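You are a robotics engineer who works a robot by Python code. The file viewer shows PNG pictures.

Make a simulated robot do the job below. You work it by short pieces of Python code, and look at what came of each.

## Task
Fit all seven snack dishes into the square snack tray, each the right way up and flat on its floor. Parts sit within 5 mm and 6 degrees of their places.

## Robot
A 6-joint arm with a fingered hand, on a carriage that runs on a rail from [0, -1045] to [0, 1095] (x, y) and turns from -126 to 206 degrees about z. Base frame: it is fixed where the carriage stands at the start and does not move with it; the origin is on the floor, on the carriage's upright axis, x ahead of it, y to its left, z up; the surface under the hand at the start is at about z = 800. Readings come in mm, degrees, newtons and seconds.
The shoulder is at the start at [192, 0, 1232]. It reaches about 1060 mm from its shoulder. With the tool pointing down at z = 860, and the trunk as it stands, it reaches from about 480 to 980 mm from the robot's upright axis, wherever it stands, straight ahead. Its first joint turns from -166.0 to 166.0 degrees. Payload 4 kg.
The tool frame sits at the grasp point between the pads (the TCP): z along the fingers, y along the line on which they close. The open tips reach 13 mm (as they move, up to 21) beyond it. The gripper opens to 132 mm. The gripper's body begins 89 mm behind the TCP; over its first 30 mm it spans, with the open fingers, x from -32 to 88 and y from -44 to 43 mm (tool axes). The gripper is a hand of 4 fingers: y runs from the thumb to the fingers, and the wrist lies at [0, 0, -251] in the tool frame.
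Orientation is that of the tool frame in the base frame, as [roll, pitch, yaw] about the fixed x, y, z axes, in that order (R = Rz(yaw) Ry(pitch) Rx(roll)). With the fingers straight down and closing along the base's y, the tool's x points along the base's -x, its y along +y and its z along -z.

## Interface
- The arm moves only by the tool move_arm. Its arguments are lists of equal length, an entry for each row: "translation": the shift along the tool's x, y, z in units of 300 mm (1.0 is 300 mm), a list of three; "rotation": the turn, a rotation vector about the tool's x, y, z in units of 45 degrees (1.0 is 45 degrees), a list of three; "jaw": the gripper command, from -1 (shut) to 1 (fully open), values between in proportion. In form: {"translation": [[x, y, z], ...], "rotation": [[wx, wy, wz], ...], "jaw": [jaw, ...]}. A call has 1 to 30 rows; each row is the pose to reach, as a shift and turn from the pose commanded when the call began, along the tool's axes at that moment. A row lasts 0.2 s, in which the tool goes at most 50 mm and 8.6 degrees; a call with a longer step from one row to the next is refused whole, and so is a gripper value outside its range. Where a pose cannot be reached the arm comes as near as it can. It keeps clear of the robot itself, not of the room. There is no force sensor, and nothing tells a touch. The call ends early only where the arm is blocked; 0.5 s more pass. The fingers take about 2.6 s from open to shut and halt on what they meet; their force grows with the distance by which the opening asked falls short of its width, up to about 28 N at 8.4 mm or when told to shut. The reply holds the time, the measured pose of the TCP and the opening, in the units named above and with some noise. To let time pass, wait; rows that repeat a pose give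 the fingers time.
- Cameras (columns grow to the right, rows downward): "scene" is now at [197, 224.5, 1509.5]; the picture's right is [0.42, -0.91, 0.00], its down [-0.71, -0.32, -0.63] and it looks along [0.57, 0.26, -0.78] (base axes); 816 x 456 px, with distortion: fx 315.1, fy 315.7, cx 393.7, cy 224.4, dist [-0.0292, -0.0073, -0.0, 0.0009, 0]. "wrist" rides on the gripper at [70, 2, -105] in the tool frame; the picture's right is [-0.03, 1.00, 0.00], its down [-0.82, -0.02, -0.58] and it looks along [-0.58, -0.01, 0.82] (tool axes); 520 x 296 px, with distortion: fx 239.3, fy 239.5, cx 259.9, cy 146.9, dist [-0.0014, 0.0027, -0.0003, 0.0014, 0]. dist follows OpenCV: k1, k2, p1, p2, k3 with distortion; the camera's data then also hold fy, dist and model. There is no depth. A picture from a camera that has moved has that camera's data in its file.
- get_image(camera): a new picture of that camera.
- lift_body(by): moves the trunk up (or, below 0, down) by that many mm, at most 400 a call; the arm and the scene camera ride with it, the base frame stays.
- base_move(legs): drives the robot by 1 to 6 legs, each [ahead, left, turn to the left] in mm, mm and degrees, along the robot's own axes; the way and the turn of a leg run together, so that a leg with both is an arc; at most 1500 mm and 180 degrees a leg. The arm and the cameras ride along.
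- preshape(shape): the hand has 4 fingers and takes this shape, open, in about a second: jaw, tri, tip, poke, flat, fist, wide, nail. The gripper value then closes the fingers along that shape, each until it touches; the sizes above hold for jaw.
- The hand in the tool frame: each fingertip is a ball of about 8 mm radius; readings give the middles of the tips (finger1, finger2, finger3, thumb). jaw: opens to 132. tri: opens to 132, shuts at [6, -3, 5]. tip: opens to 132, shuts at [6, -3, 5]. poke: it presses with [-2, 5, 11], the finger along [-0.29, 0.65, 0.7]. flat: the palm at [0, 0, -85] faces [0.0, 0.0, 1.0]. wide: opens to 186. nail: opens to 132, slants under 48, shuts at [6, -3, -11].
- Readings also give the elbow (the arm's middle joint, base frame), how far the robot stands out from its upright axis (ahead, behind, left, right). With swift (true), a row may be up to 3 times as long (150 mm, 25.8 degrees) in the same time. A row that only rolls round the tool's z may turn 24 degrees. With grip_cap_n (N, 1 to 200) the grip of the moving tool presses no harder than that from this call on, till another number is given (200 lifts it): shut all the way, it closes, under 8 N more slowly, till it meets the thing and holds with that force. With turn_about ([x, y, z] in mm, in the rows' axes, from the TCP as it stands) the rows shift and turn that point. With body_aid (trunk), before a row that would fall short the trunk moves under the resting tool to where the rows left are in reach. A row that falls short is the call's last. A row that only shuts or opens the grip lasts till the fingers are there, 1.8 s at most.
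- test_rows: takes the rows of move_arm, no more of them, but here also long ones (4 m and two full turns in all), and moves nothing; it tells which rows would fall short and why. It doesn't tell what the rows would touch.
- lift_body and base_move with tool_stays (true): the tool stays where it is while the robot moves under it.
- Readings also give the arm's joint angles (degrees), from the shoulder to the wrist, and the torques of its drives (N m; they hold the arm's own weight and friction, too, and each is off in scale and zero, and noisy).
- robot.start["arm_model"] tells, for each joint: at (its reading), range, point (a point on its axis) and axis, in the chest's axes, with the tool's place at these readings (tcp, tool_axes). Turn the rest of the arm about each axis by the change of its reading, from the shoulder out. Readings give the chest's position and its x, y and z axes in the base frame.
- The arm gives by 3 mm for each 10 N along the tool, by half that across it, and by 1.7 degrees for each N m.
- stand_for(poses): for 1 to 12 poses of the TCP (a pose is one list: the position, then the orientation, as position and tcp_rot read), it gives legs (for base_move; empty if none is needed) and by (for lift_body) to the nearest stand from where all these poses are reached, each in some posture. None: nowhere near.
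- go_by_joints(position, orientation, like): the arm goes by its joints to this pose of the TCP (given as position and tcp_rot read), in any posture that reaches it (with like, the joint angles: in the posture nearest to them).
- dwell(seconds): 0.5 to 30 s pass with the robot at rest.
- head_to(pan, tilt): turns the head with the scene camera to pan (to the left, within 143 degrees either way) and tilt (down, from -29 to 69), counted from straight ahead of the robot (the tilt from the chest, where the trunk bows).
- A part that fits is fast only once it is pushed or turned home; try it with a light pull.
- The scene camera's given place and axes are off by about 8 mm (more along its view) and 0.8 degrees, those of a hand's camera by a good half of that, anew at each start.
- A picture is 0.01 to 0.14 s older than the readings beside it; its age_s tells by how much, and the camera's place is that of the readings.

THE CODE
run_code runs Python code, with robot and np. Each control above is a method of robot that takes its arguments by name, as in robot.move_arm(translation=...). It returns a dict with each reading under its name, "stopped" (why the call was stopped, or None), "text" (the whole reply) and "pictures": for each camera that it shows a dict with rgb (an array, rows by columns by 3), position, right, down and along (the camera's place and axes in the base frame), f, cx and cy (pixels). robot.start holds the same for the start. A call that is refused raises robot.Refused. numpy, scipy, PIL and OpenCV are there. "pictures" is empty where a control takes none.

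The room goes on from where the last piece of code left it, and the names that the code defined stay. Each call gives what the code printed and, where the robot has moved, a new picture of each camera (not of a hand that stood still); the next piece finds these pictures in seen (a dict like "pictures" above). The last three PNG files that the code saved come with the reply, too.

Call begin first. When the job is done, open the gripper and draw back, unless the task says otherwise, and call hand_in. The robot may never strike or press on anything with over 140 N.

Request:
begin()

```text
The code runs in /workdir/runs/start0.
clock: 0.0
position: [708.7, -36.4, 1139.8]
tcp_rot: [179.9, -0.1, 180.0]
width: 131.8
shape: jaw
fingertips: [[18.2, 74.7, 4.7], [-17.6, 73.7, 5.4], [-17.9, -73.8, 4.9], [17.4, -73.1, 5.1]]
joint angles: [4.1, 23.6, 0.0, 106.9, 0.0, 49.5, -94.1]
joint torques: [0.13, -19.4, 0.51, -8.2, -0.13, 0.16, 0.03]
elbow: [396.4, -14.6, 1604.2]
trunk travel left (down, up): [-546.0, 82.0]
robot x, y, heading: [-1.8, 2.2, 0.1]
stands out: [761.0, 300.0, 1325.0, 1275.0]
chest position: [191.1, -0.2, 1230.6]
chest axes: [[1.0, 0.0, 0.0], [0.0, 1.0, 0.0], [0.0, 0.0, 1.0]]
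head pan, tilt: [24.7, 50.9]
at 0 s; pictures: scene, wrist
```

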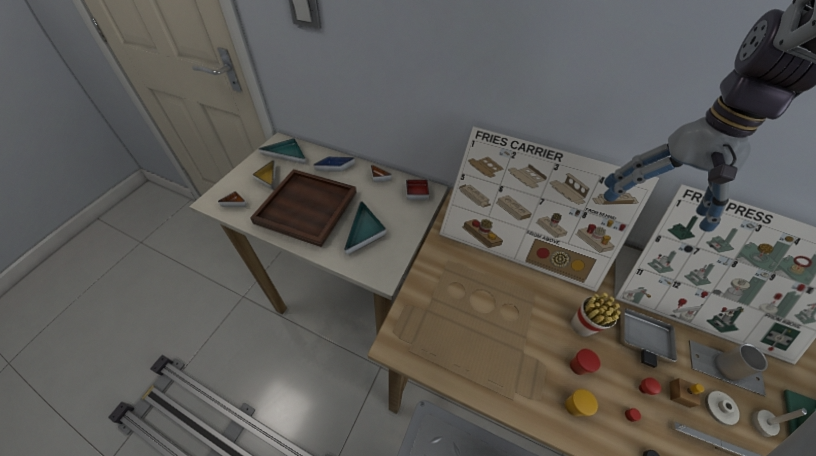

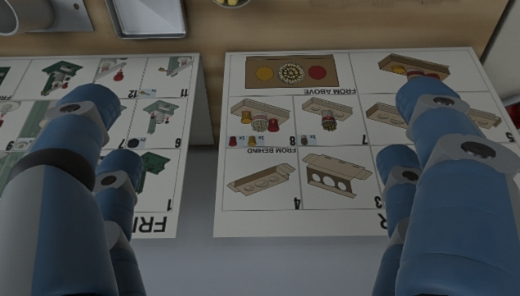

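```python
import numpy as np, cv2, json
from PIL import Image
s=robot.start
for k,v in s.items():
    if k=='pictures':
        for c,p in v.items():
            print(c,{kk:(vv if kk!='rgb' else vv.shape) for kk,vv in p.items()})
    else: print(k,v)
im=s['pictures']['scene']['rgb']
Image.fromarray(im[110:300,170:470]).resize((1200,760),Image.LANCZOS).save('a.png')
print([m for m in dir(robot) if not m.startswith('_')])
```

```text
stopped None
text clock: 0.0
position: [708.7, -36.4, 1139.8]
tcp_rot: [179.9, -0.1, 180.0]
width: 131.8
shape: jaw
fingertips: [[18.2, 74.7, 4.7], [-17.6, 73.7, 5.4], [-17.9, -73.8, 4.9], [17.4, -73.1, 5.1]]
joint angles: [4.1, 23.6, 0.0, 106.9, 0.0, 49.5, -94.1]
joint torques: [0.13, -19.4, 0.51, -8.2, -0.13, 0.16, 0.03]
elbow: [396.4, -14.6, 1604.2]
trunk travel left (down, up): [-546.0, 82.0]
robot x, y, heading: [-1.8, 2.2, 0.1]
stands out: [761.0, 300.0, 1325.0, 1275.0]
chest position: [191.1, -0.2, 1230.6]
chest axes: [[1.0, 0.0, 0.0], [0.0, 1.0, 0.0], [0.0, 0.0, 1.0]]
head pan, tilt: [24.7, 50.9]
clock 0.0
position [708.7, -36.4, 1139.8]
tcp_rot [179.9, -0.1, 180.0]
width 131.8
shape jaw
fingertips [[18.2, 74.7, 4.7], [-17.6, 73.7, 5.4], [-17.9, -73.8, 4.9], [17.4, -73.1, 5.1]]
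joint angles [4.1, 23.6, 0.0, 106.9, 0.0, 49.5, -94.1]
joint torques [0.13, -19.4, 0.51, -8.2, -0.13, 0.16, 0.03]
elbow [396.4, -14.6, 1604.2]
trunk travel left (down, up) [-546.0, 82.0]
robot x, y, heading [-1.8, 2.2, 0.1]
stands out [761.0, 300.0, 1325.0, 1275.0]
chest position [191.1, -0.2, 1230.6]
chest axes [[1.0, 0.0, 0.0], [0.0, 1.0, 0.0], [0.0, 0.0, 1.0]]
head pan, tilt [24.7, 50.9]
scene {'position': array([ 197. ,  224.5, 1509.5]), 'right': array([ 0.4179, -0.9085,  0.    ]), 'down': array([-0.7051, -0.3243, -0.6306]), 'along': array([ 0.5729,  0.2635, -0.7761]), 'f': 315.1, 'cx': 393.7, 'cy': 224.4, 'fy': 315.7, 'dist': array([-0.0292, -0.0073, -0.    ,  0.0009,  0.    ]), 'model': 'radial', 'age_s': 0.029, 'rgb': (456, 816, 3)}
wrist {'position': array([ 638.4,  -34.4, 1244.1]), 'right': array([2.410e-02, 9.997e-01, 4.000e-04]), 'down': array([ 0.8162, -0.0199,  0.5774]), 'along': array([ 0.5773, -0.0136, -0.8165]), 'f': 239.3, 'cx': 259.9, 'cy': 146.9, 'fy': 239.5, 'dist': array([-0.0014,  0.0027, -0.0003,  0.0014,  0.    ]), 'model': 'radial', 'age_s': 0.023, 'rgb': (296, 520, 3)}
arm_model {'at': [4.06, 23.6, 0.0, 106.9, -0.01, 49.5, -94.06], 'range': [[-164.0, 164.0], [-84.0, 118.0], [0.0, 0.0], [2.0, 147.0], [-164.0, 164.0], [-115.0, 115.0], [-172.0, 172.0]], 'point': [[0.0, 0.0, -162.5], [0.0, 0.0, 0.0], [50.8, -3.6, 116.6], [205.9, -14.6, 372.5], [323.2, -22.9, 324.8], [517.1, -36.7, 158.8], [517.1, -36.7, 88.8]], 'axis': [[0.0, 0.0, -1.0], [0.0708, 0.9975, 0.0], [0.0, 0.0, 0.0], [0.0708, 0.9975, 0.0], [0.7585, -0.0539, -0.6495], [0.0707, 0.9975, -0.0001], [-0.0001, -0.0001, -1.0]], 'slides': [False, False, False, False, False, False, False], 'tcp': [517.1, -36.7, -92.6], 'tool_axes': [[-1.0, -0.0001, 0.0001], [-0.0001, 1.0, -0.0001], [-0.0001, -0.0001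, -1.0]]}
['Refused', 'start']
at 0 s; pictures: a.png
```

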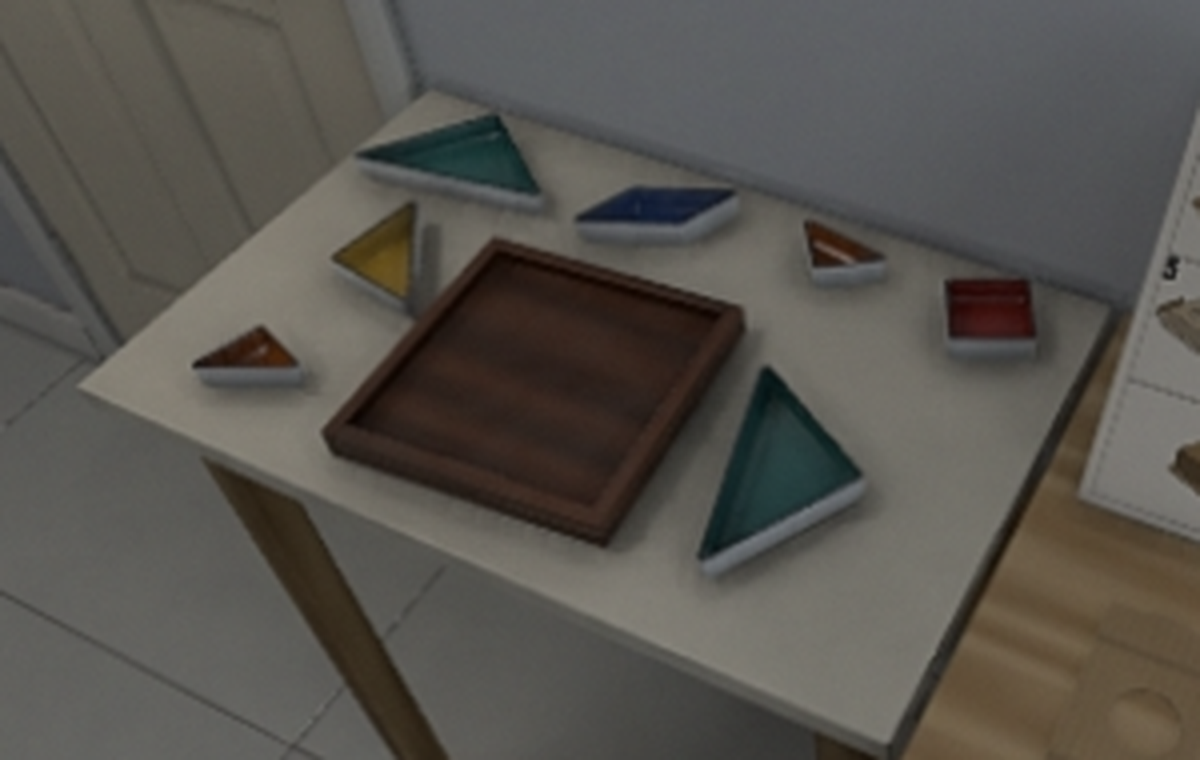

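```python
from scipy.spatial.transform import Rotation as Rot
def K_of(p): return np.array([[p['f'],0,p['cx']],[0,p.get('fy',p['f']),p['cy']],[0,0,1.]])
def Rc(p): return np.array([p['right'],p['down'],p['along']]).T
def rays(p,uv):
    uv=np.array(uv,float).reshape(-1,1,2)
    n=cv2.undistortPoints(uv,K_of(p),np.array(p['dist'],float)).reshape(-1,2)
    d=np.c_[n,np.ones(len(n))]@Rc(p).T
    return d
def onz(p,uv,z):
    d=rays(p,uv); o=np.array(p['position'],float)
    return o+d*((z-o[2])/d[:,2])[:,None]
def proj(p,P):
    P=np.array(P,float).reshape(-1,3)
    c=(P-np.array(p['position']))@Rc(p)
    uv,_=cv2.projectPoints(c,np.zeros(3),np.zeros(3),K_of(p),np.array(p['dist'],float))
    return uv.reshape(-1,2)
p=s['pictures']['scene']
np.set_printoptions(precision=1,suppress=True,linewidth=150)
def c2(u,v): return (170+u/4,110+v/4)
print(onz(p,[c2(80,385),c2(430,92),c2(1115,308),c2(890,750)],800))
print(onz(p,[c2(325,430),c2(495,240),c2(742,308),c2(605,530)],820))
print(onz(p,[c2(250,355),c2(385,255),c2(470,155),c2(660,205),c2(840,250),c2(990,305),c2(780,470)],820))
```

```text
[[ 522.9 1068.3  800. ]
 [ 943.7 1058.3  800. ]
 [ 935.1  369.3  800. ]
 [ 510.7  372.   800. ]]
[[557.1 843.7 820. ]
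 [777.7 854.3 820. ]
 [792.6 629.8 820. ]
 [567.1 610.1 820. ]]
[[591.8 947.5 820. ]
 [725.2 926.  820. ]
 [861.1 942.4 820. ]
 [872.3 753.4 820. ]
 [884.9 590.  820. ]
 [876.5 455.1 820. ]
 [662.3 526.9 820. ]]
at 0 s; pictures: none, as the robot has not moved
```

```python
r=robot.base_move(legs=[[0,720,0]])
print(r['text'])
r=robot.head_to(pan=-20,tilt=55)
print(r['text'])
```

```text
clock: 4.0
position: [709.5, 686.7, 1138.5]
tcp_rot: [179.9, -0.1, 180.0]
width: 131.8
shape: jaw
fingertips: [[18.2, 74.7, 4.7], [-17.6, 73.7, 5.4], [-17.9, -73.8, 4.9], [17.4, -73.1, 5.1]]
joint angles: [4.1, 23.6, 0.0, 106.9, 0.0, 49.5, -94.0]
joint torques: [0.57, -19.26, 0.35, -8.22, -0.04, 0.21, -0.01]
elbow: [396.6, 709.9, 1601.8]
trunk travel left (down, up): [-546.0, 82.0]
robot x, y, heading: [0.3, 724.8, 0.0]
stands out: [761.0, 300.0, 601.0, 1999.0]
chest position: [191.8, 723.5, 1231.0]
chest axes: [[1.0, -0.0007, 0.0], [0.0007, 1.0, 0.0], [0.0, 0.0, 1.0]]
head pan, tilt: [24.7, 50.9]
clock: 5.5
position: [709.5, 687.2, 1138.5]
tcp_rot: [179.9, -0.1, 180.0]
width: 131.8
shape: jaw
fingertips: [[18.2, 74.7, 4.7], [-17.6, 73.7, 5.4], [-17.9, -73.8, 4.9], [17.4, -73.1, 5.1]]
joint angles: [4.1, 23.6, 0.0, 106.9, 0.0, 49.5, -94.1]
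joint torques: [0.26, -19.41, 0.06, -8.1, -0.14, 0.15, 0.08]
elbow: [396.6, 709.9, 1601.8]
trunk travel left (down, up): [-546.0, 82.0]
robot x, y, heading: [0.3, 725.2, 0.0]
stands out: [761.0, 300.0, 600.0, 2000.0]
chest position: [191.8, 723.8, 1231.0]
chest axes: [[1.0, -0.0006, 0.0], [0.0006, 1.0, 0.0], [0.0, 0.0, 1.0]]
head pan, tilt: [-20.0, 55.0]
at 6 s; pictures: scene, wrist
```

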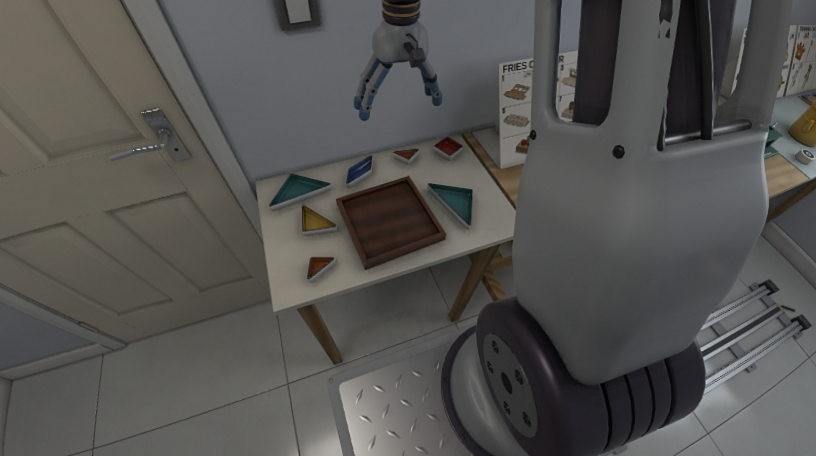

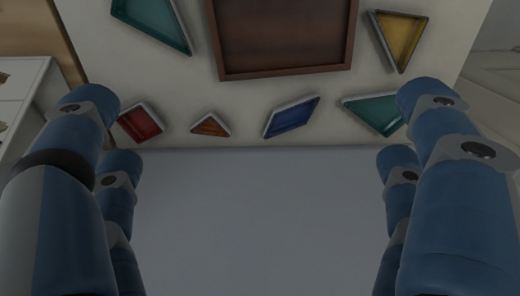

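```python
import pickle, time
state={'r':r,'jaw':1.0}
def upd(r):
    state['r']=r; return r
def pose(r=None):
    r=r or state['r']
    return np.array(r['position'],float), Rot.from_euler('xyz',r['tcp_rot'],degrees=True).as_matrix()
def Rdown(yaw=0,tilt=0,roll=0):
    # yaw about base z from the start orientation; tilt about tool y (positive: camera looks more straight down)
    R0=np.diag([-1.,1,-1])
    return Rot.from_euler('z',yaw,degrees=True).as_matrix()@R0@Rot.from_euler('y',tilt,degrees=True).as_matrix()@Rot.from_euler('x',roll,degrees=True).as_matrix()
def mkrows(P,R=None,step=40,rstep=7.5,P0=None,R0=None):
    if P0 is None: P0,R0=pose()
    if R is None: R=R0
    d=R0.T@(np.array(P,float)-P0); rv=Rot.from_matrix(R0.T@R).as_rotvec(degrees=True)
    n=int(max(1,np.ceil(np.linalg.norm(d)/step),np.ceil(np.linalg.norm(rv)/rstep)))
    return d,rv,n
def go(P,R=None,step=40,rstep=7.5,jaw=None,hold=0,verbose=True,**kw):
    if jaw is not None: state['jaw']=jaw
    P=np.array(P,float)
    if R is None: R=pose()[1]
    while True:
        d,rv,n=mkrows(P,R,step,rstep)
        m=min(n,30-hold)
        fr=[(i+1)/n for i in range(m)]; fr+= [fr[-1]]*hold
        r=upd(robot.move_arm(translation=[list(d*f/300) for f in fr],rotation=[list(rv*f/45) for f in fr],jaw=[state['jaw']]*len(fr),**kw))
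        if r['stopped']:
            print('STOPPED',r['stopped']); break
        if m==n: break
    p,Rm=pose()
    if verbose: print('at',p,'err',p-P,'rot err %.2f'%np.degrees(Rot.from_matrix(R.T@Rm).magnitude()),'w',r['width'],'t',r['clock'])
    return r
def test(P,R):
    d,rv,n=mkrows(P,R)
    n=min(n,30)
    fr=[(i+1)/n for i in range(n)]
    return robot.test_rows(translation=[list(d*f/300) for f in fr],rotation=[list(rv*f/45) for f in fr],jaw=[state['jaw']]*n)['text']
shots=[]
def snap(cam='wrist',tag=''):
    r=robot.get_image(camera=cam)
    p=dict(r['pictures'][cam]); p['cam']=cam; p['tag']=tag
    if 'position' in r and 'tcp_rot' in r: upd(r)
    p['P'],p['R']=pose(); p['r']={k:v for k,v in state['r'].items() if k!='pictures'}
    shots.append(p); return p
def save(p,name,sc=2.5,box=None,gain=1.5):
    im=p['rgb'] if isinstance(p,dict) else p
    if box: im=im[box[1]:box[3],box[0]:box[2]]
    im=np.clip(im.astype(float)*gain,0,255).astype(np.uint8)
    Image.fromarray(im).resize((int(im.shape[1]*sc),int(im.shape[0]*sc)),Image.BICUBIC).save(name)
R=Rdown(0,35)
print(R)
cam=np.array([70,2,-105.])
print('cam look',R@np.array([-.58,0,.82]), 'cam off',R@cam)
P=np.array([700,735,1150])-R@cam
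print(P,test(P,R))
```

```text
[[-0.8  0.  -0.6]
 [ 0.   1.   0. ]
 [ 0.6  0.  -0.8]]
cam look [ 0.  0. -1.] cam off [  2.9   2.  126.2]
[ 697.1  733.  1023.8] every row is in reach
fingertips at the last pose, as now bent (base frame): [[679.0, 806.0, 1030.0], [709.0, 806.0, 1010.0], [709.0, 658.0, 1010.0], [679.0, 658.0, 1031.0]]
at 6 s; pictures: scene, wrist
```

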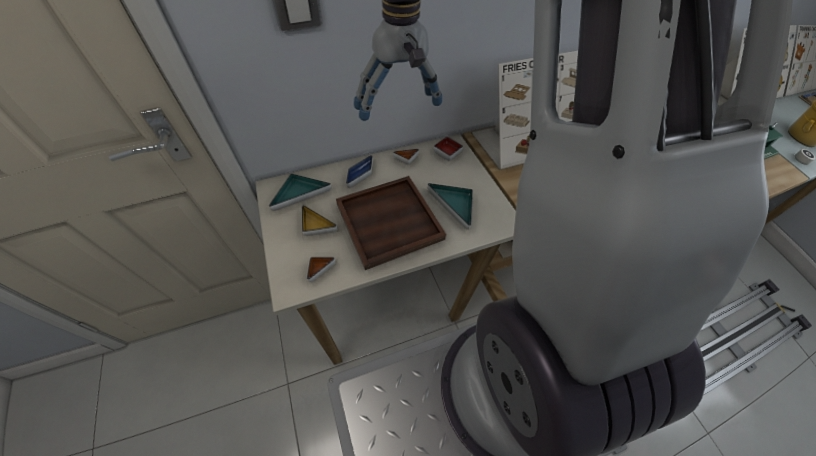

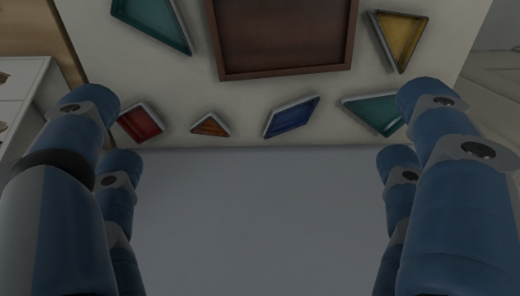

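```python
def gocam(C,R,**kw): return go(np.array(C,float)-R@cam,R,**kw)
gocam([680,735,1170],Rdown(0,30))
p=snap(); save(p,'a.png',2.5)
print(p['r']['text'])
```

```text
at [ 685.2  731.4 1042.1] err [-2.9 -1.6 -2. ] rot err 0.20 w 131.8 t 6.8
clock: 6.8
position: [685.2, 731.4, 1042.1]
tcp_rot: [-179.8, -30.1, 179.9]
width: 131.8
shape: jaw
fingertips: [[18.2, 74.7, 4.7], [-17.6, 73.7, 5.4], [-17.9, -73.8, 4.9], [17.4, -73.1, 5.1]]
joint angles: [-0.9, 45.2, 0.0, 90.7, 0.2, 74.1, -89.2]
joint torques: [0.54, -26.14, 0.13, -6.81, -0.12, 0.64, 0.07]
elbow: [521.3, 727.3, 1502.4]
joints allow a turn about the tool's z of: [260.0, -80.0]
trunk travel left (down, up): [-546.0, 82.0]
robot x, y, heading: [0.3, 725.2, 0.0]
stands out: [865.0, 300.0, 601.0, 2000.0]
chest position: [191.6, 723.8, 1231.1]
chest axes: [[1.0, -0.0007, 0.0], [0.0007, 1.0, 0.0], [0.0, 0.0, 1.0]]
head pan, tilt: [-20.0, 55.0]
at 7 s; pictures: scene, wrist, a.png
```

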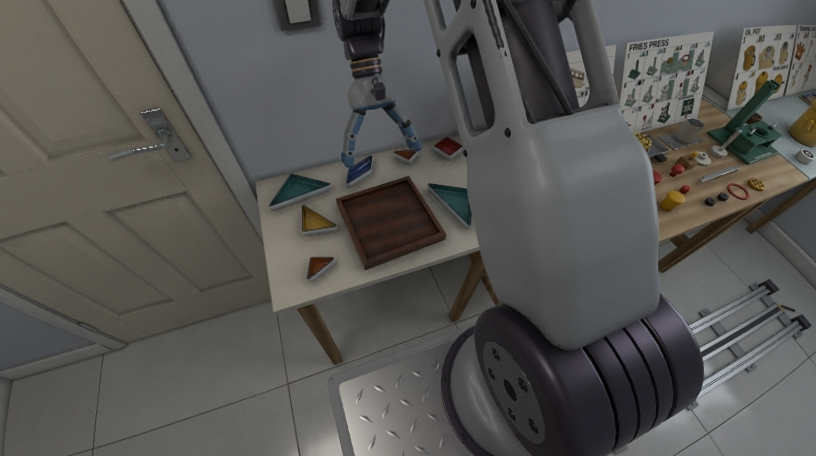

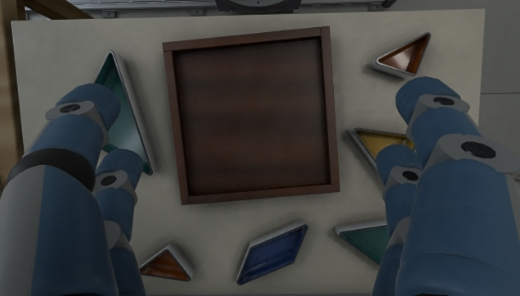

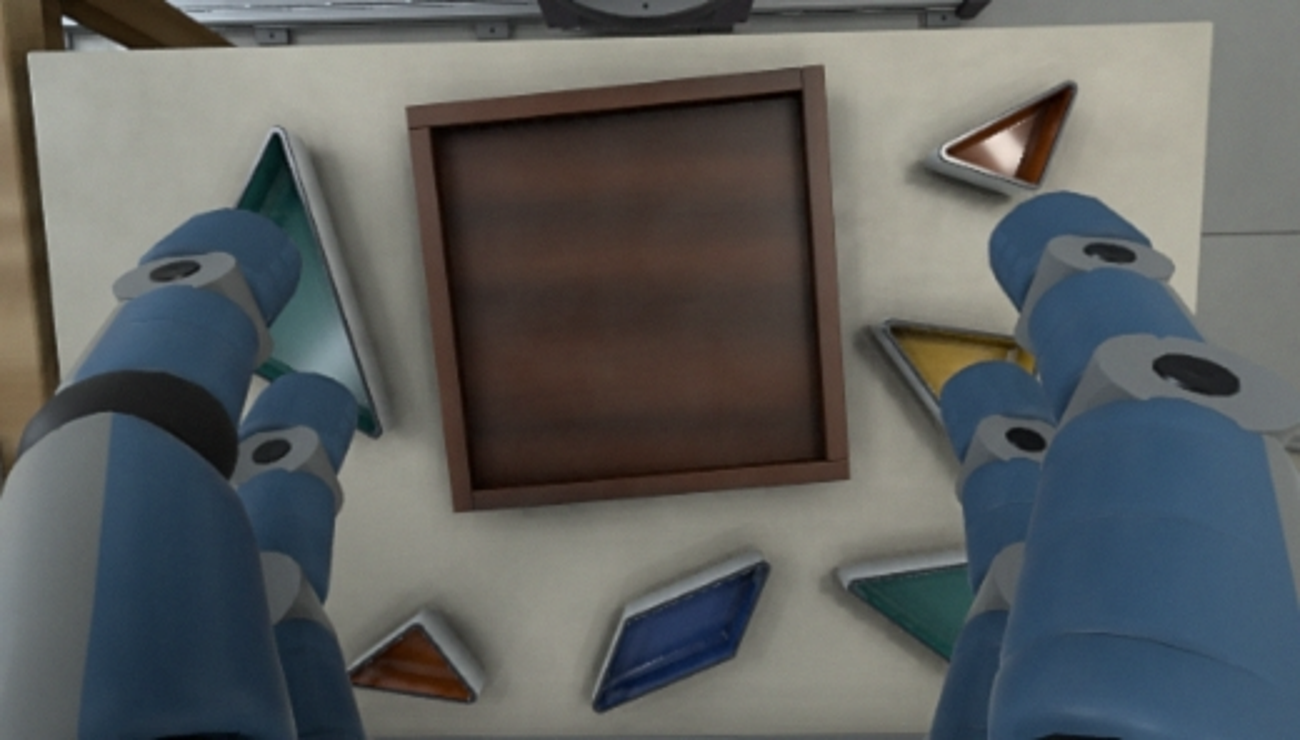

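```python
views=[([680,735,1080],Rdown(0,30)),([680,560,1080],Rdown(0,30)),([740,520,1060],Rdown(0,10)),([740,740,1060],Rdown(0,10)),([740,930,1060],Rdown(0,10)),([660,920,1080],Rdown(0,30))]
ims=[]
for C,R in views:
    gocam(C,R,hold=2)
    p=snap(); ims.append(p['rgb']); print(len(shots)-1,p['position'],p['P'])
def mosaic(ims,name,cols=2,sc=1.5,gain=1.5):
    ims=list(ims)
    while len(ims)%cols: ims.append(np.zeros_like(ims[0]))
    m=np.vstack([np.hstack(ims[i:i+cols]) for i in range(0,len(ims),cols)])
    save(m,name,sc,gain=gain)
mosaic(ims,'a.png',2,1.6)
```

```text
at [690.6 734.3 956.2] err [2.5 1.3 2.1] rot err 0.20 w 131.8 t 7.9
1 [ 683.4  736.7 1080.1] [690.6 734.3 956.2]
at [689.5 560.  953.5] err [ 1.4  2.  -0.6] rot err 0.41 w 131.8 t 9.4
2 [ 680.3  561.  1078.5] [689.5 560.  953.5]
at [788.3 517.5 944.7] err [-2.4 -0.5  0.3] rot err 0.29 w 131.8 t 10.6
3 [ 738.5  519.1 1060.4] [788.3 517.5 944.7]
at [790.6 737.8 945.6] err [-0.1 -0.2  1.2] rot err 0.22 w 131.8 t 12.5
4 [ 741.2  739.3 1060.4] [790.6 737.8 945.6]
at [791.7 926.8 945.6] err [ 1.  -1.2  1.2] rot err 0.10 w 131.8 t 14.2
5 [ 742.   931.4 1059.2] [791.7 926.8 945.6]
at [667.  916.5 954.2] err [-1.1 -1.5  0.1] rot err 0.26 w 131.8 t 15.4
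6 [ 658.6  919.3 1080.3] [667.  916.5 954.2]
at 15 s; pictures: scene, wrist, a.png
```

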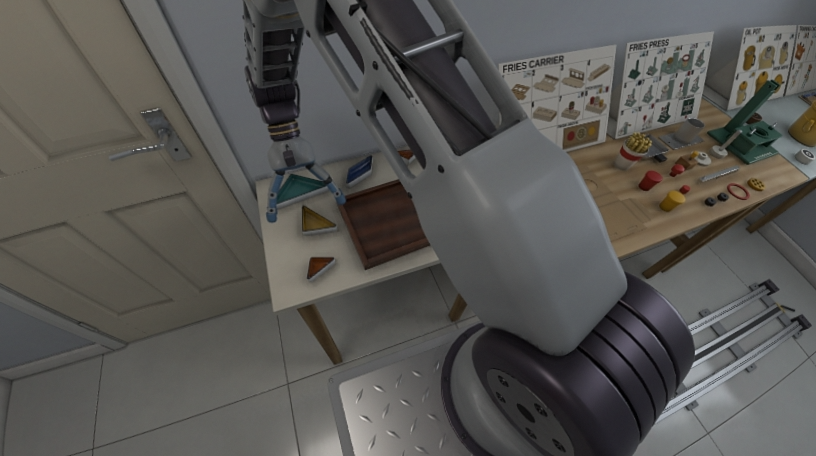

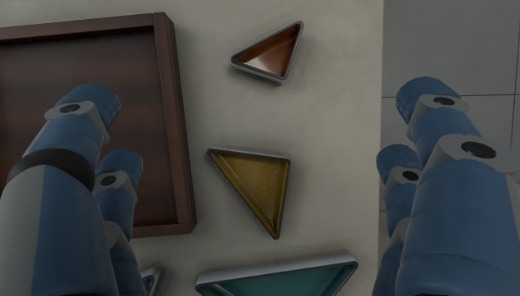

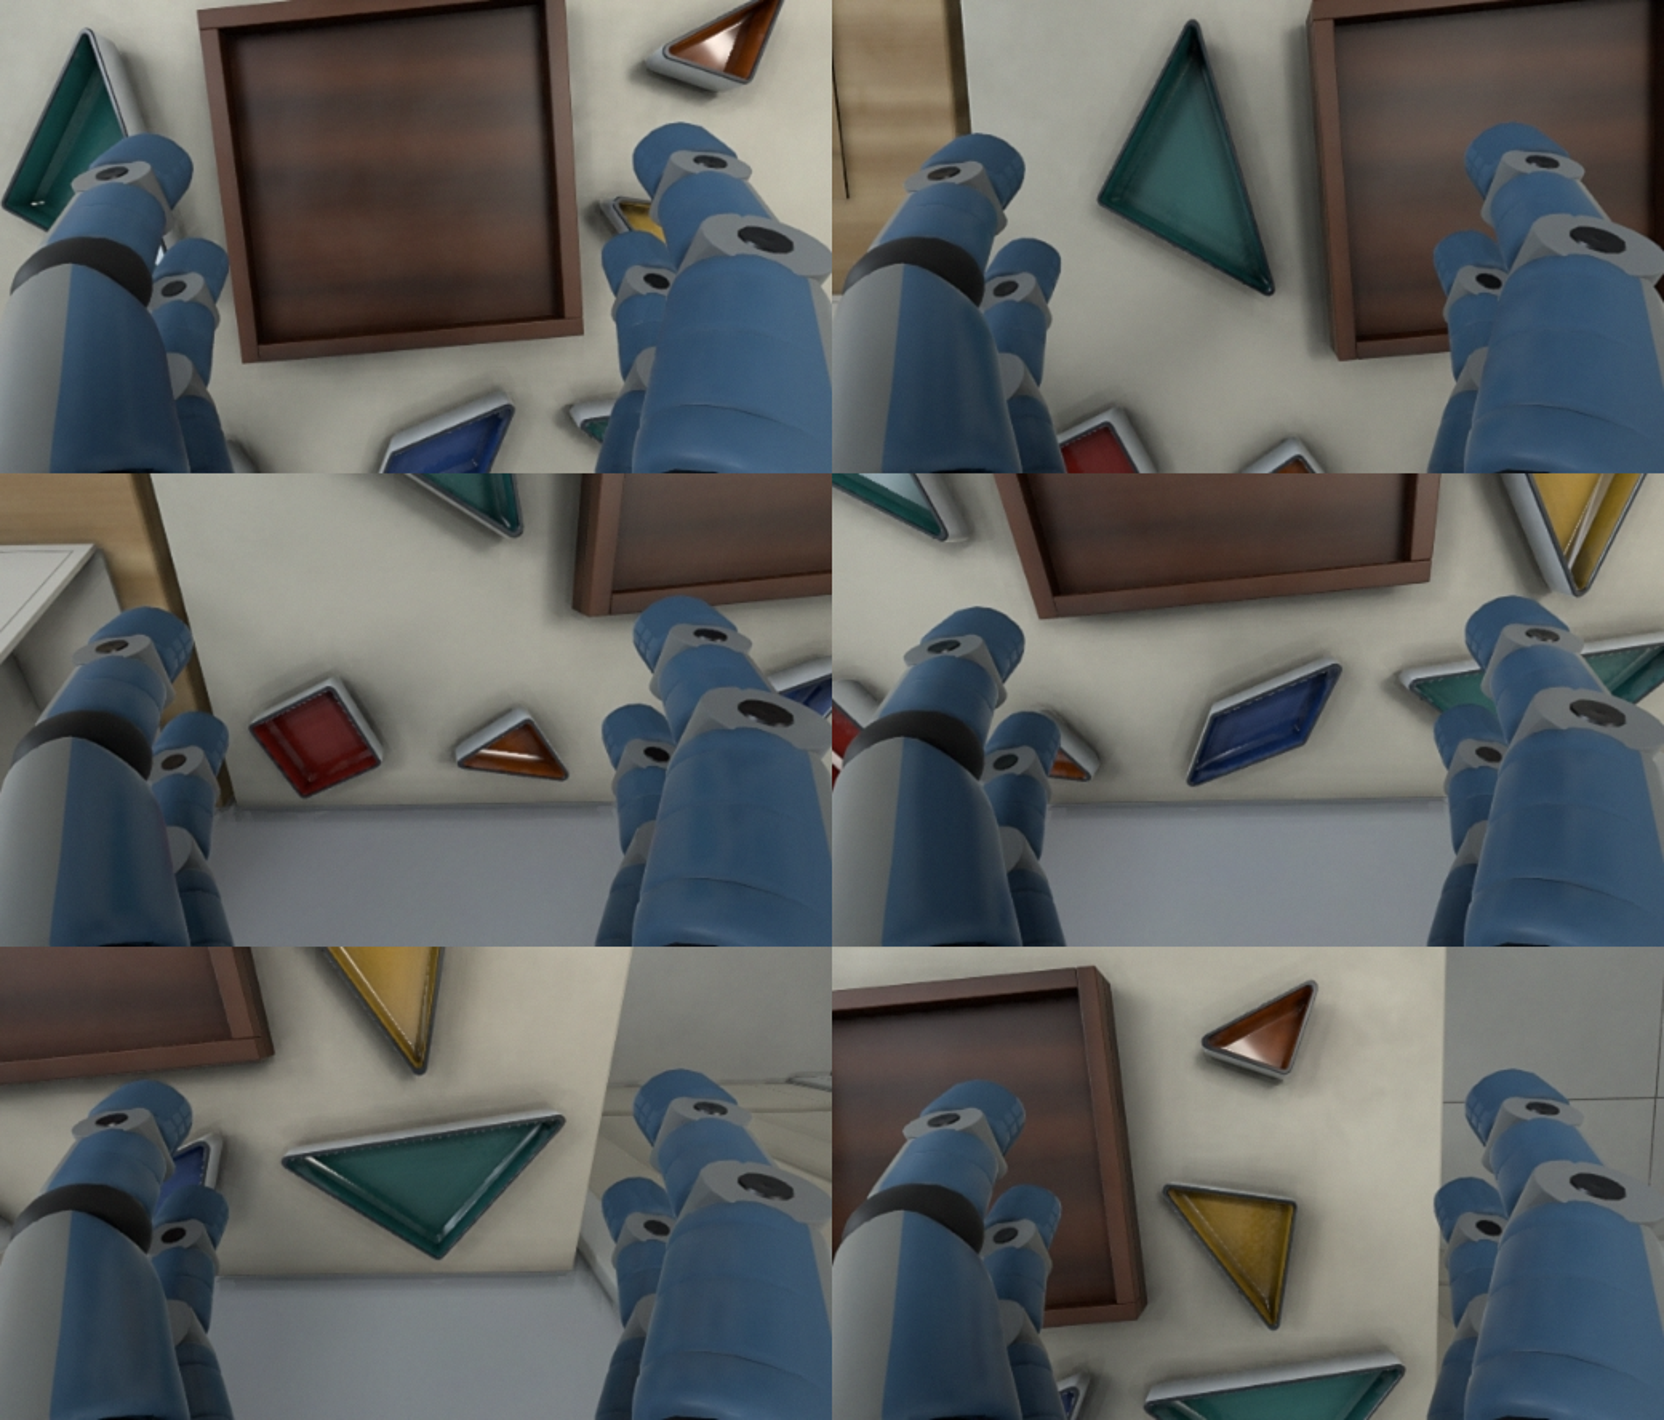

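```python
views=[([660,735,1120],Rdown(45,30)),([675,760,1120],Rdown(-45,25)),([675,750,1110],Rdown(-90,30)),([675,860,1080],Rdown(-90,5)),([700,735,1110],Rdown(-180,30)),([800,735,1080],Rdown(-180,10))]
ims=[]
for C,R in views:
    gocam(C,R,hold=2)
    p=snap(); ims.append(p['rgb']); print(len(shots)-1,p['position'],p['P'])
mosaic(ims,'a.png',2,1.6)
```

```text
at [667.1 739.7 992.5] err [-0.1  0.4 -1.6] rot err 0.32 w 131.8 t 17.4
7 [ 660.8  736.7 1118.5] [667.1 739.7 992.5]
at [689.5 745.8 995.8] err [2.4 0.7 0.5] rot err 0.49 w 131.8 t 20.5
8 [ 676.3  762.3 1120.4] [689.5 745.8 995.8]
at [671.9 740.8 984.5] err [-1.1 -1.1  0.4] rot err 0.33 w 131.8 t 22.4
9 [ 674.3  750.7 1110.7] [671.9 740.8 984.5]
at [672.6 801.7 969.9] err [-0.4  2.3  0.6] rot err 0.22 w 131.8 t 23.8
10 [ 673.7  862.4 1080.7] [672.6 801.7 969.9]
at [691.2 741.4 982.6] err [-0.7  4.4 -1.5] rot err 11.21 w 131.8 t 26.5
11 [ 703.9  745.9 1107.2] [691.2 741.4 982.6]
at [714.4 740.4 975.5] err [-34.9   3.4  11.1] rot err 12.68 w 131.8 t 27.3
12 [ 740.9  743.4 1098.4] [714.4 740.4 975.5]
at 27 s; pictures: scene, wrist, a.png
```

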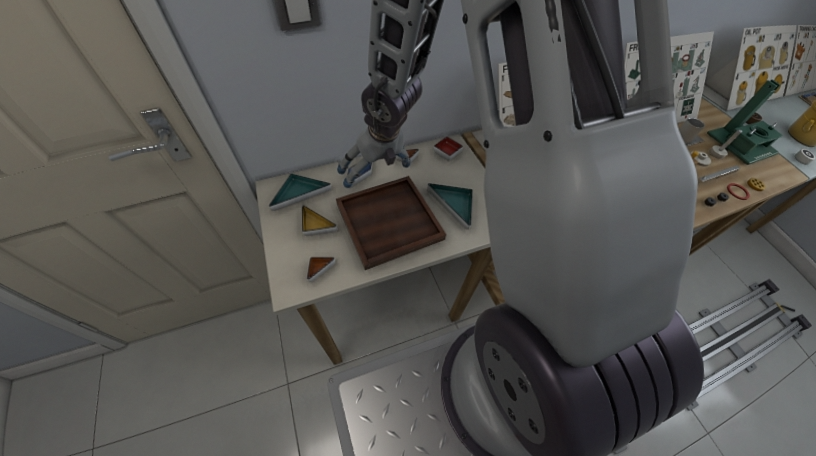

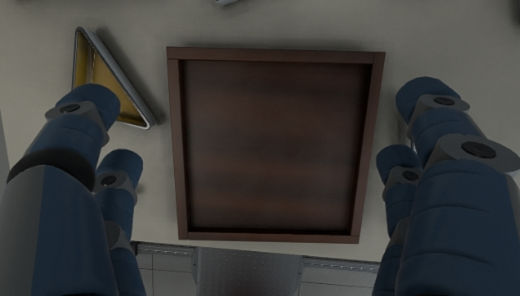

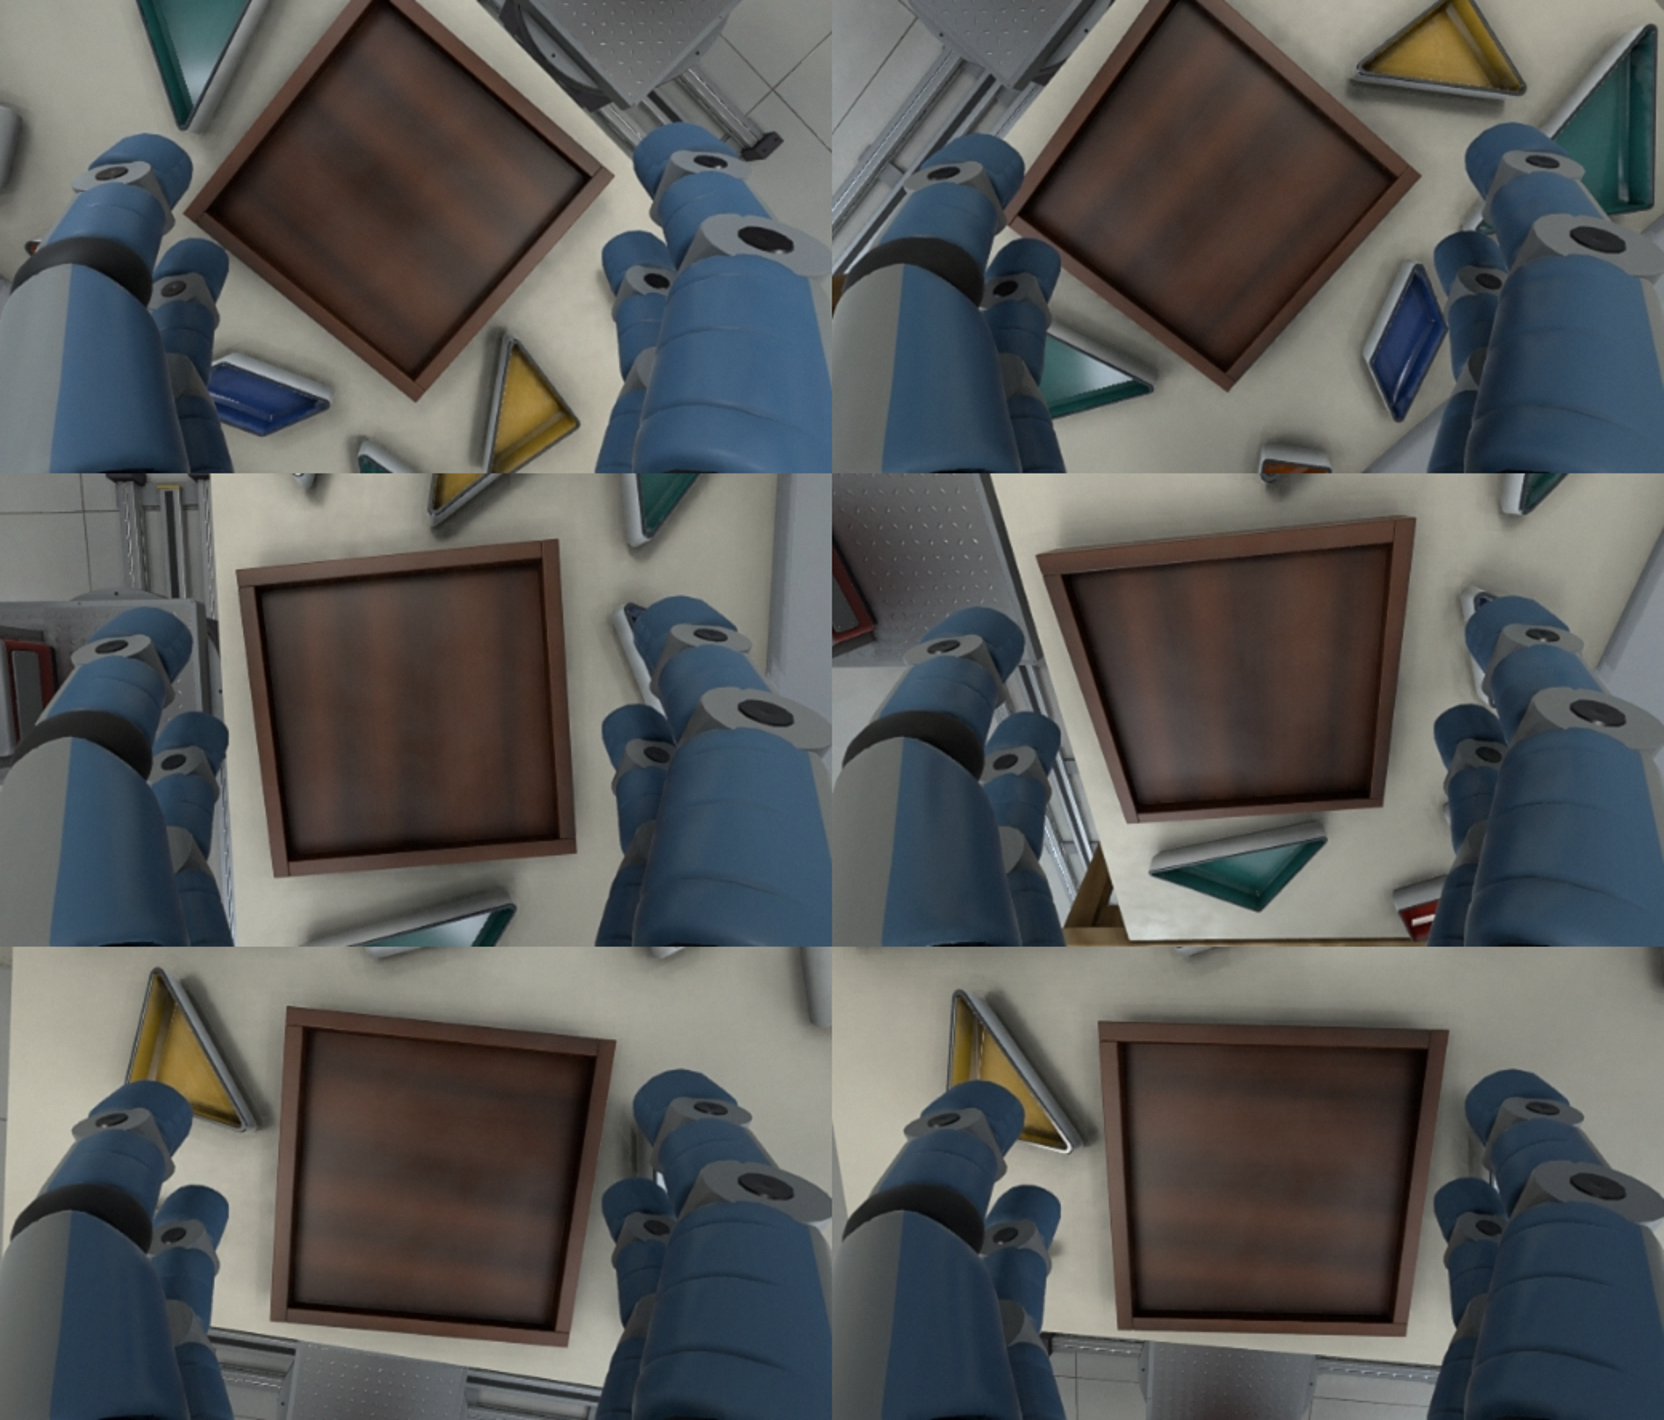

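```python
print(shots[11]['r']['text']); print(shots[12]['r']['text'])
r=robot.get_image(camera='wrist'); print(r.keys()); print(r['text'])
```

```text
clock: 26.5
position: [691.2, 741.4, 982.6]
tcp_rot: [179.0, -27.2, 11.3]
width: 131.8
shape: jaw
fingertips: [[18.2, 74.7, 4.7], [-17.6, 73.7, 5.4], [-17.9, -73.8, 4.9], [17.4, -73.1, 5.1]]
joint angles: [0.1, 33.2, 0.0, 134.5, 164.0, 15.3, -84.7]
joint torques: [-0.36, -19.51, 0.46, -3.86, -0.06, 0.73, 0.04]
elbow: [458.6, 725.1, 1566.1]
out of reach, approached as far as the arm can: row 12 (row 12: joint 4 at its end (1 is at the shoulder); short by 1.0 mm and 4.0 degrees)
joints allow a turn about the tool's z of: [250.0, -80.0]
trunk travel left (down, up): [-546.0, 82.0]
robot x, y, heading: [0.3, 725.2, 0.0]
stands out: [735.0, 300.0, 601.0, 2000.0]
chest position: [191.7, 723.9, 1231.1]
chest axes: [[1.0, -0.0006, 0.0], [0.0006, 1.0, 0.0], [0.0, 0.0, 1.0]]
head pan, tilt: [-20.0, 55.0]
clock: 27.3
position: [714.4, 740.4, 975.5]
tcp_rot: [179.8, -20.8, 6.7]
width: 131.8
shape: jaw
fingertips: [[18.2, 74.7, 4.7], [-17.6, 73.7, 5.4], [-17.9, -73.8, 4.9], [17.4, -73.1, 5.1]]
joint angles: [-0.9, 35.2, 0.0, 126.5, 142.5, 3.0, -58.0]
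joint torques: [0.72, -20.75, 0.14, -4.53, -0.1, 0.66, 0.01]
elbow: [466.0, 727.4, 1554.6]
out of reach, approached as far as the arm can: row 2 (row 2: the arm can't take that pose from this posture; short by 17.0 mm and 6.0 degrees)
joints allow a turn about the tool's z of: [240.0, -140.0]
trunk travel left (down, up): [-546.0, 82.0]
robot x, y, heading: [0.3, 725.2, 0.0]
stands out: [758.0, 300.0, 601.0, 2000.0]
chest position: [191.8, 723.8, 1231.0]
chest axes: [[1.0, -0.0007, 0.0], [0.0007, 1.0, 0.0], [0.0, 0.0, 1.0]]
head pan, tilt: [-20.0, 55.0]
dict_keys(['stopped', 'text', 'taken', 'pictures'])
taken
at 27 s; pictures: none, as the robot has not moved
```

```python
def eul(R): return list(Rot.from_matrix(R).as_euler('xyz',degrees=True))
r=upd(robot.go_by_joints(position=[670,735,1030],orientation=eul(Rdown(-160,0)),like=[0,30,0,110,0,40,70]))
print(r['text'])
```

```text
clock: 31.3
position: [670.2, 735.9, 1031.5]
tcp_rot: [179.8, 0.1, 20.0]
width: 131.8
shape: jaw
fingertips: [[18.2, 74.7, 4.7], [-17.6, 73.7, 5.4], [-17.9, -73.8, 4.9], [17.4, -73.1, 5.1]]
joint angles: [-1.4, 29.8, 0.0, 118.3, -0.3, 31.8, 71.7]
joint torques: [0.0, -19.58, 0.34, -6.54, -0.12, 0.19, 0.04]
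elbow: [439.0, 729.4, 1579.3]
trunk travel left (down, up): [-546.0, 82.0]
robot x, y, heading: [0.3, 725.2, 0.0]
stands out: [763.0, 300.0, 600.0, 2000.0]
chest position: [191.8, 723.9, 1231.0]
chest axes: [[1.0, -0.0006, 0.0], [0.0006, 1.0, 0.0], [0.0, 0.0, 1.0]]
head pan, tilt: [-20.0, 55.0]
at 31 s; pictures: scene, wrist
```

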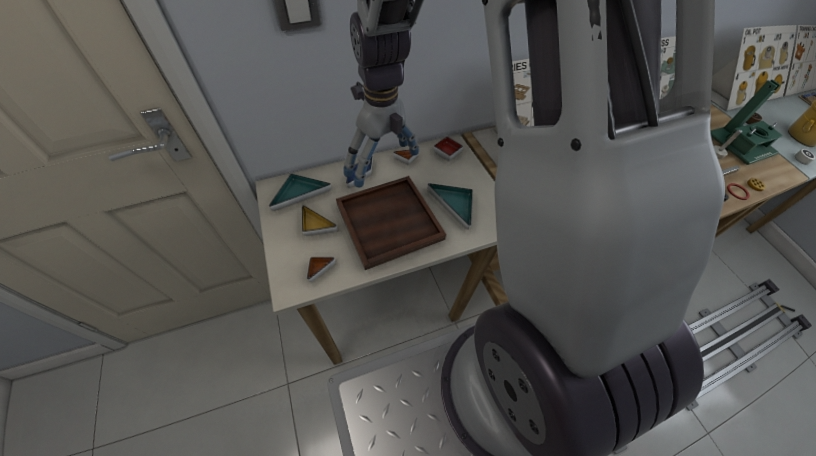

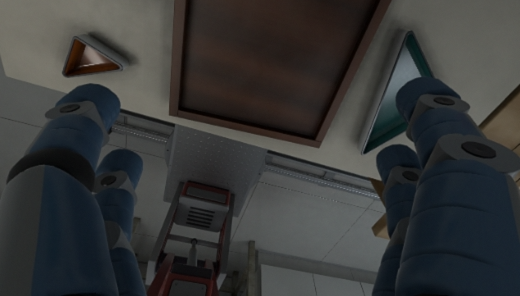

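```python
ims=[]
for yaw,z in [(-180,1060),(-135,1030),(-90,1040),(-45,1030),(0,1040),(60,1040)]:
    R=Rdown(yaw,0)
    C=np.array([678,735,0])+R[:,0]*160; C[2]=z
    gocam(C,R,hold=2)
    p=snap(); ims.append(p['rgb']); print(len(shots)-1,p['position'],p['P'],p['r']['joint angles'])
mosaic(ims,'a.png',2,1.6)
```

```text
at [768.6 737.5 953.9] err [ 0.6  0.5 -1.1] rot err 0.25 w 131.8 t 32.5
13 [ 838.   736.2 1058.3] [768.6 737.5 953.9] [-1.3, 46.4, 0.0, 99.7, 0.0, 34.0, 91.0]
at [740.4 799.9 926.2] err [ 0.2 -0.2  1.2] rot err 0.37 w 131.8 t 34.6
14 [ 791.2  848.4 1031.4] [740.4 799.9 926.2] [-7.9, 47.4, 0.0, 104.3, 0.6, 28.1, 52.5]
at [675.6 825.7 934. ] err [-0.4  0.7 -1. ] rot err 0.22 w 131.8 t 36.5
15 [ 675.8  896.6 1037.5] [675.6 825.7 934. ] [-11.9, 42.3, 0.0, 115.7, -0.1, 21.8, 11.6]
at [613.8 796.5 926.1] err [ 0.9 -0.7  1.1] rot err 0.20 w 131.8 t 38.2
16 [ 565.9  849.  1030.2] [613.8 796.5 926.1] [-9.8, 39.6, 0.0, 126.9, -0.5, 13.8, -34.7]
at [584.7 732.7 932.7] err [-3.3 -0.3 -2.3] rot err 0.51 w 131.8 t 40.1
17 [ 515.5  734.1 1037.8] [584.7 732.7 932.7] [-1.0, 36.8, 0.0, 132.7, 2.7, 10.5, -91.8]
at [636.9 657.2 937. ] err [2.2 1.1 2. ] rot err 0.42 w 131.8 t 42.4
18 [ 599.7  599.6 1041. ] [636.9 657.2 937. ] [8.5, 39.2, 0.0, 123.5, -0.3, 17.2, -157.8]
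at 42 s; pictures: scene, wrist, a.png
```

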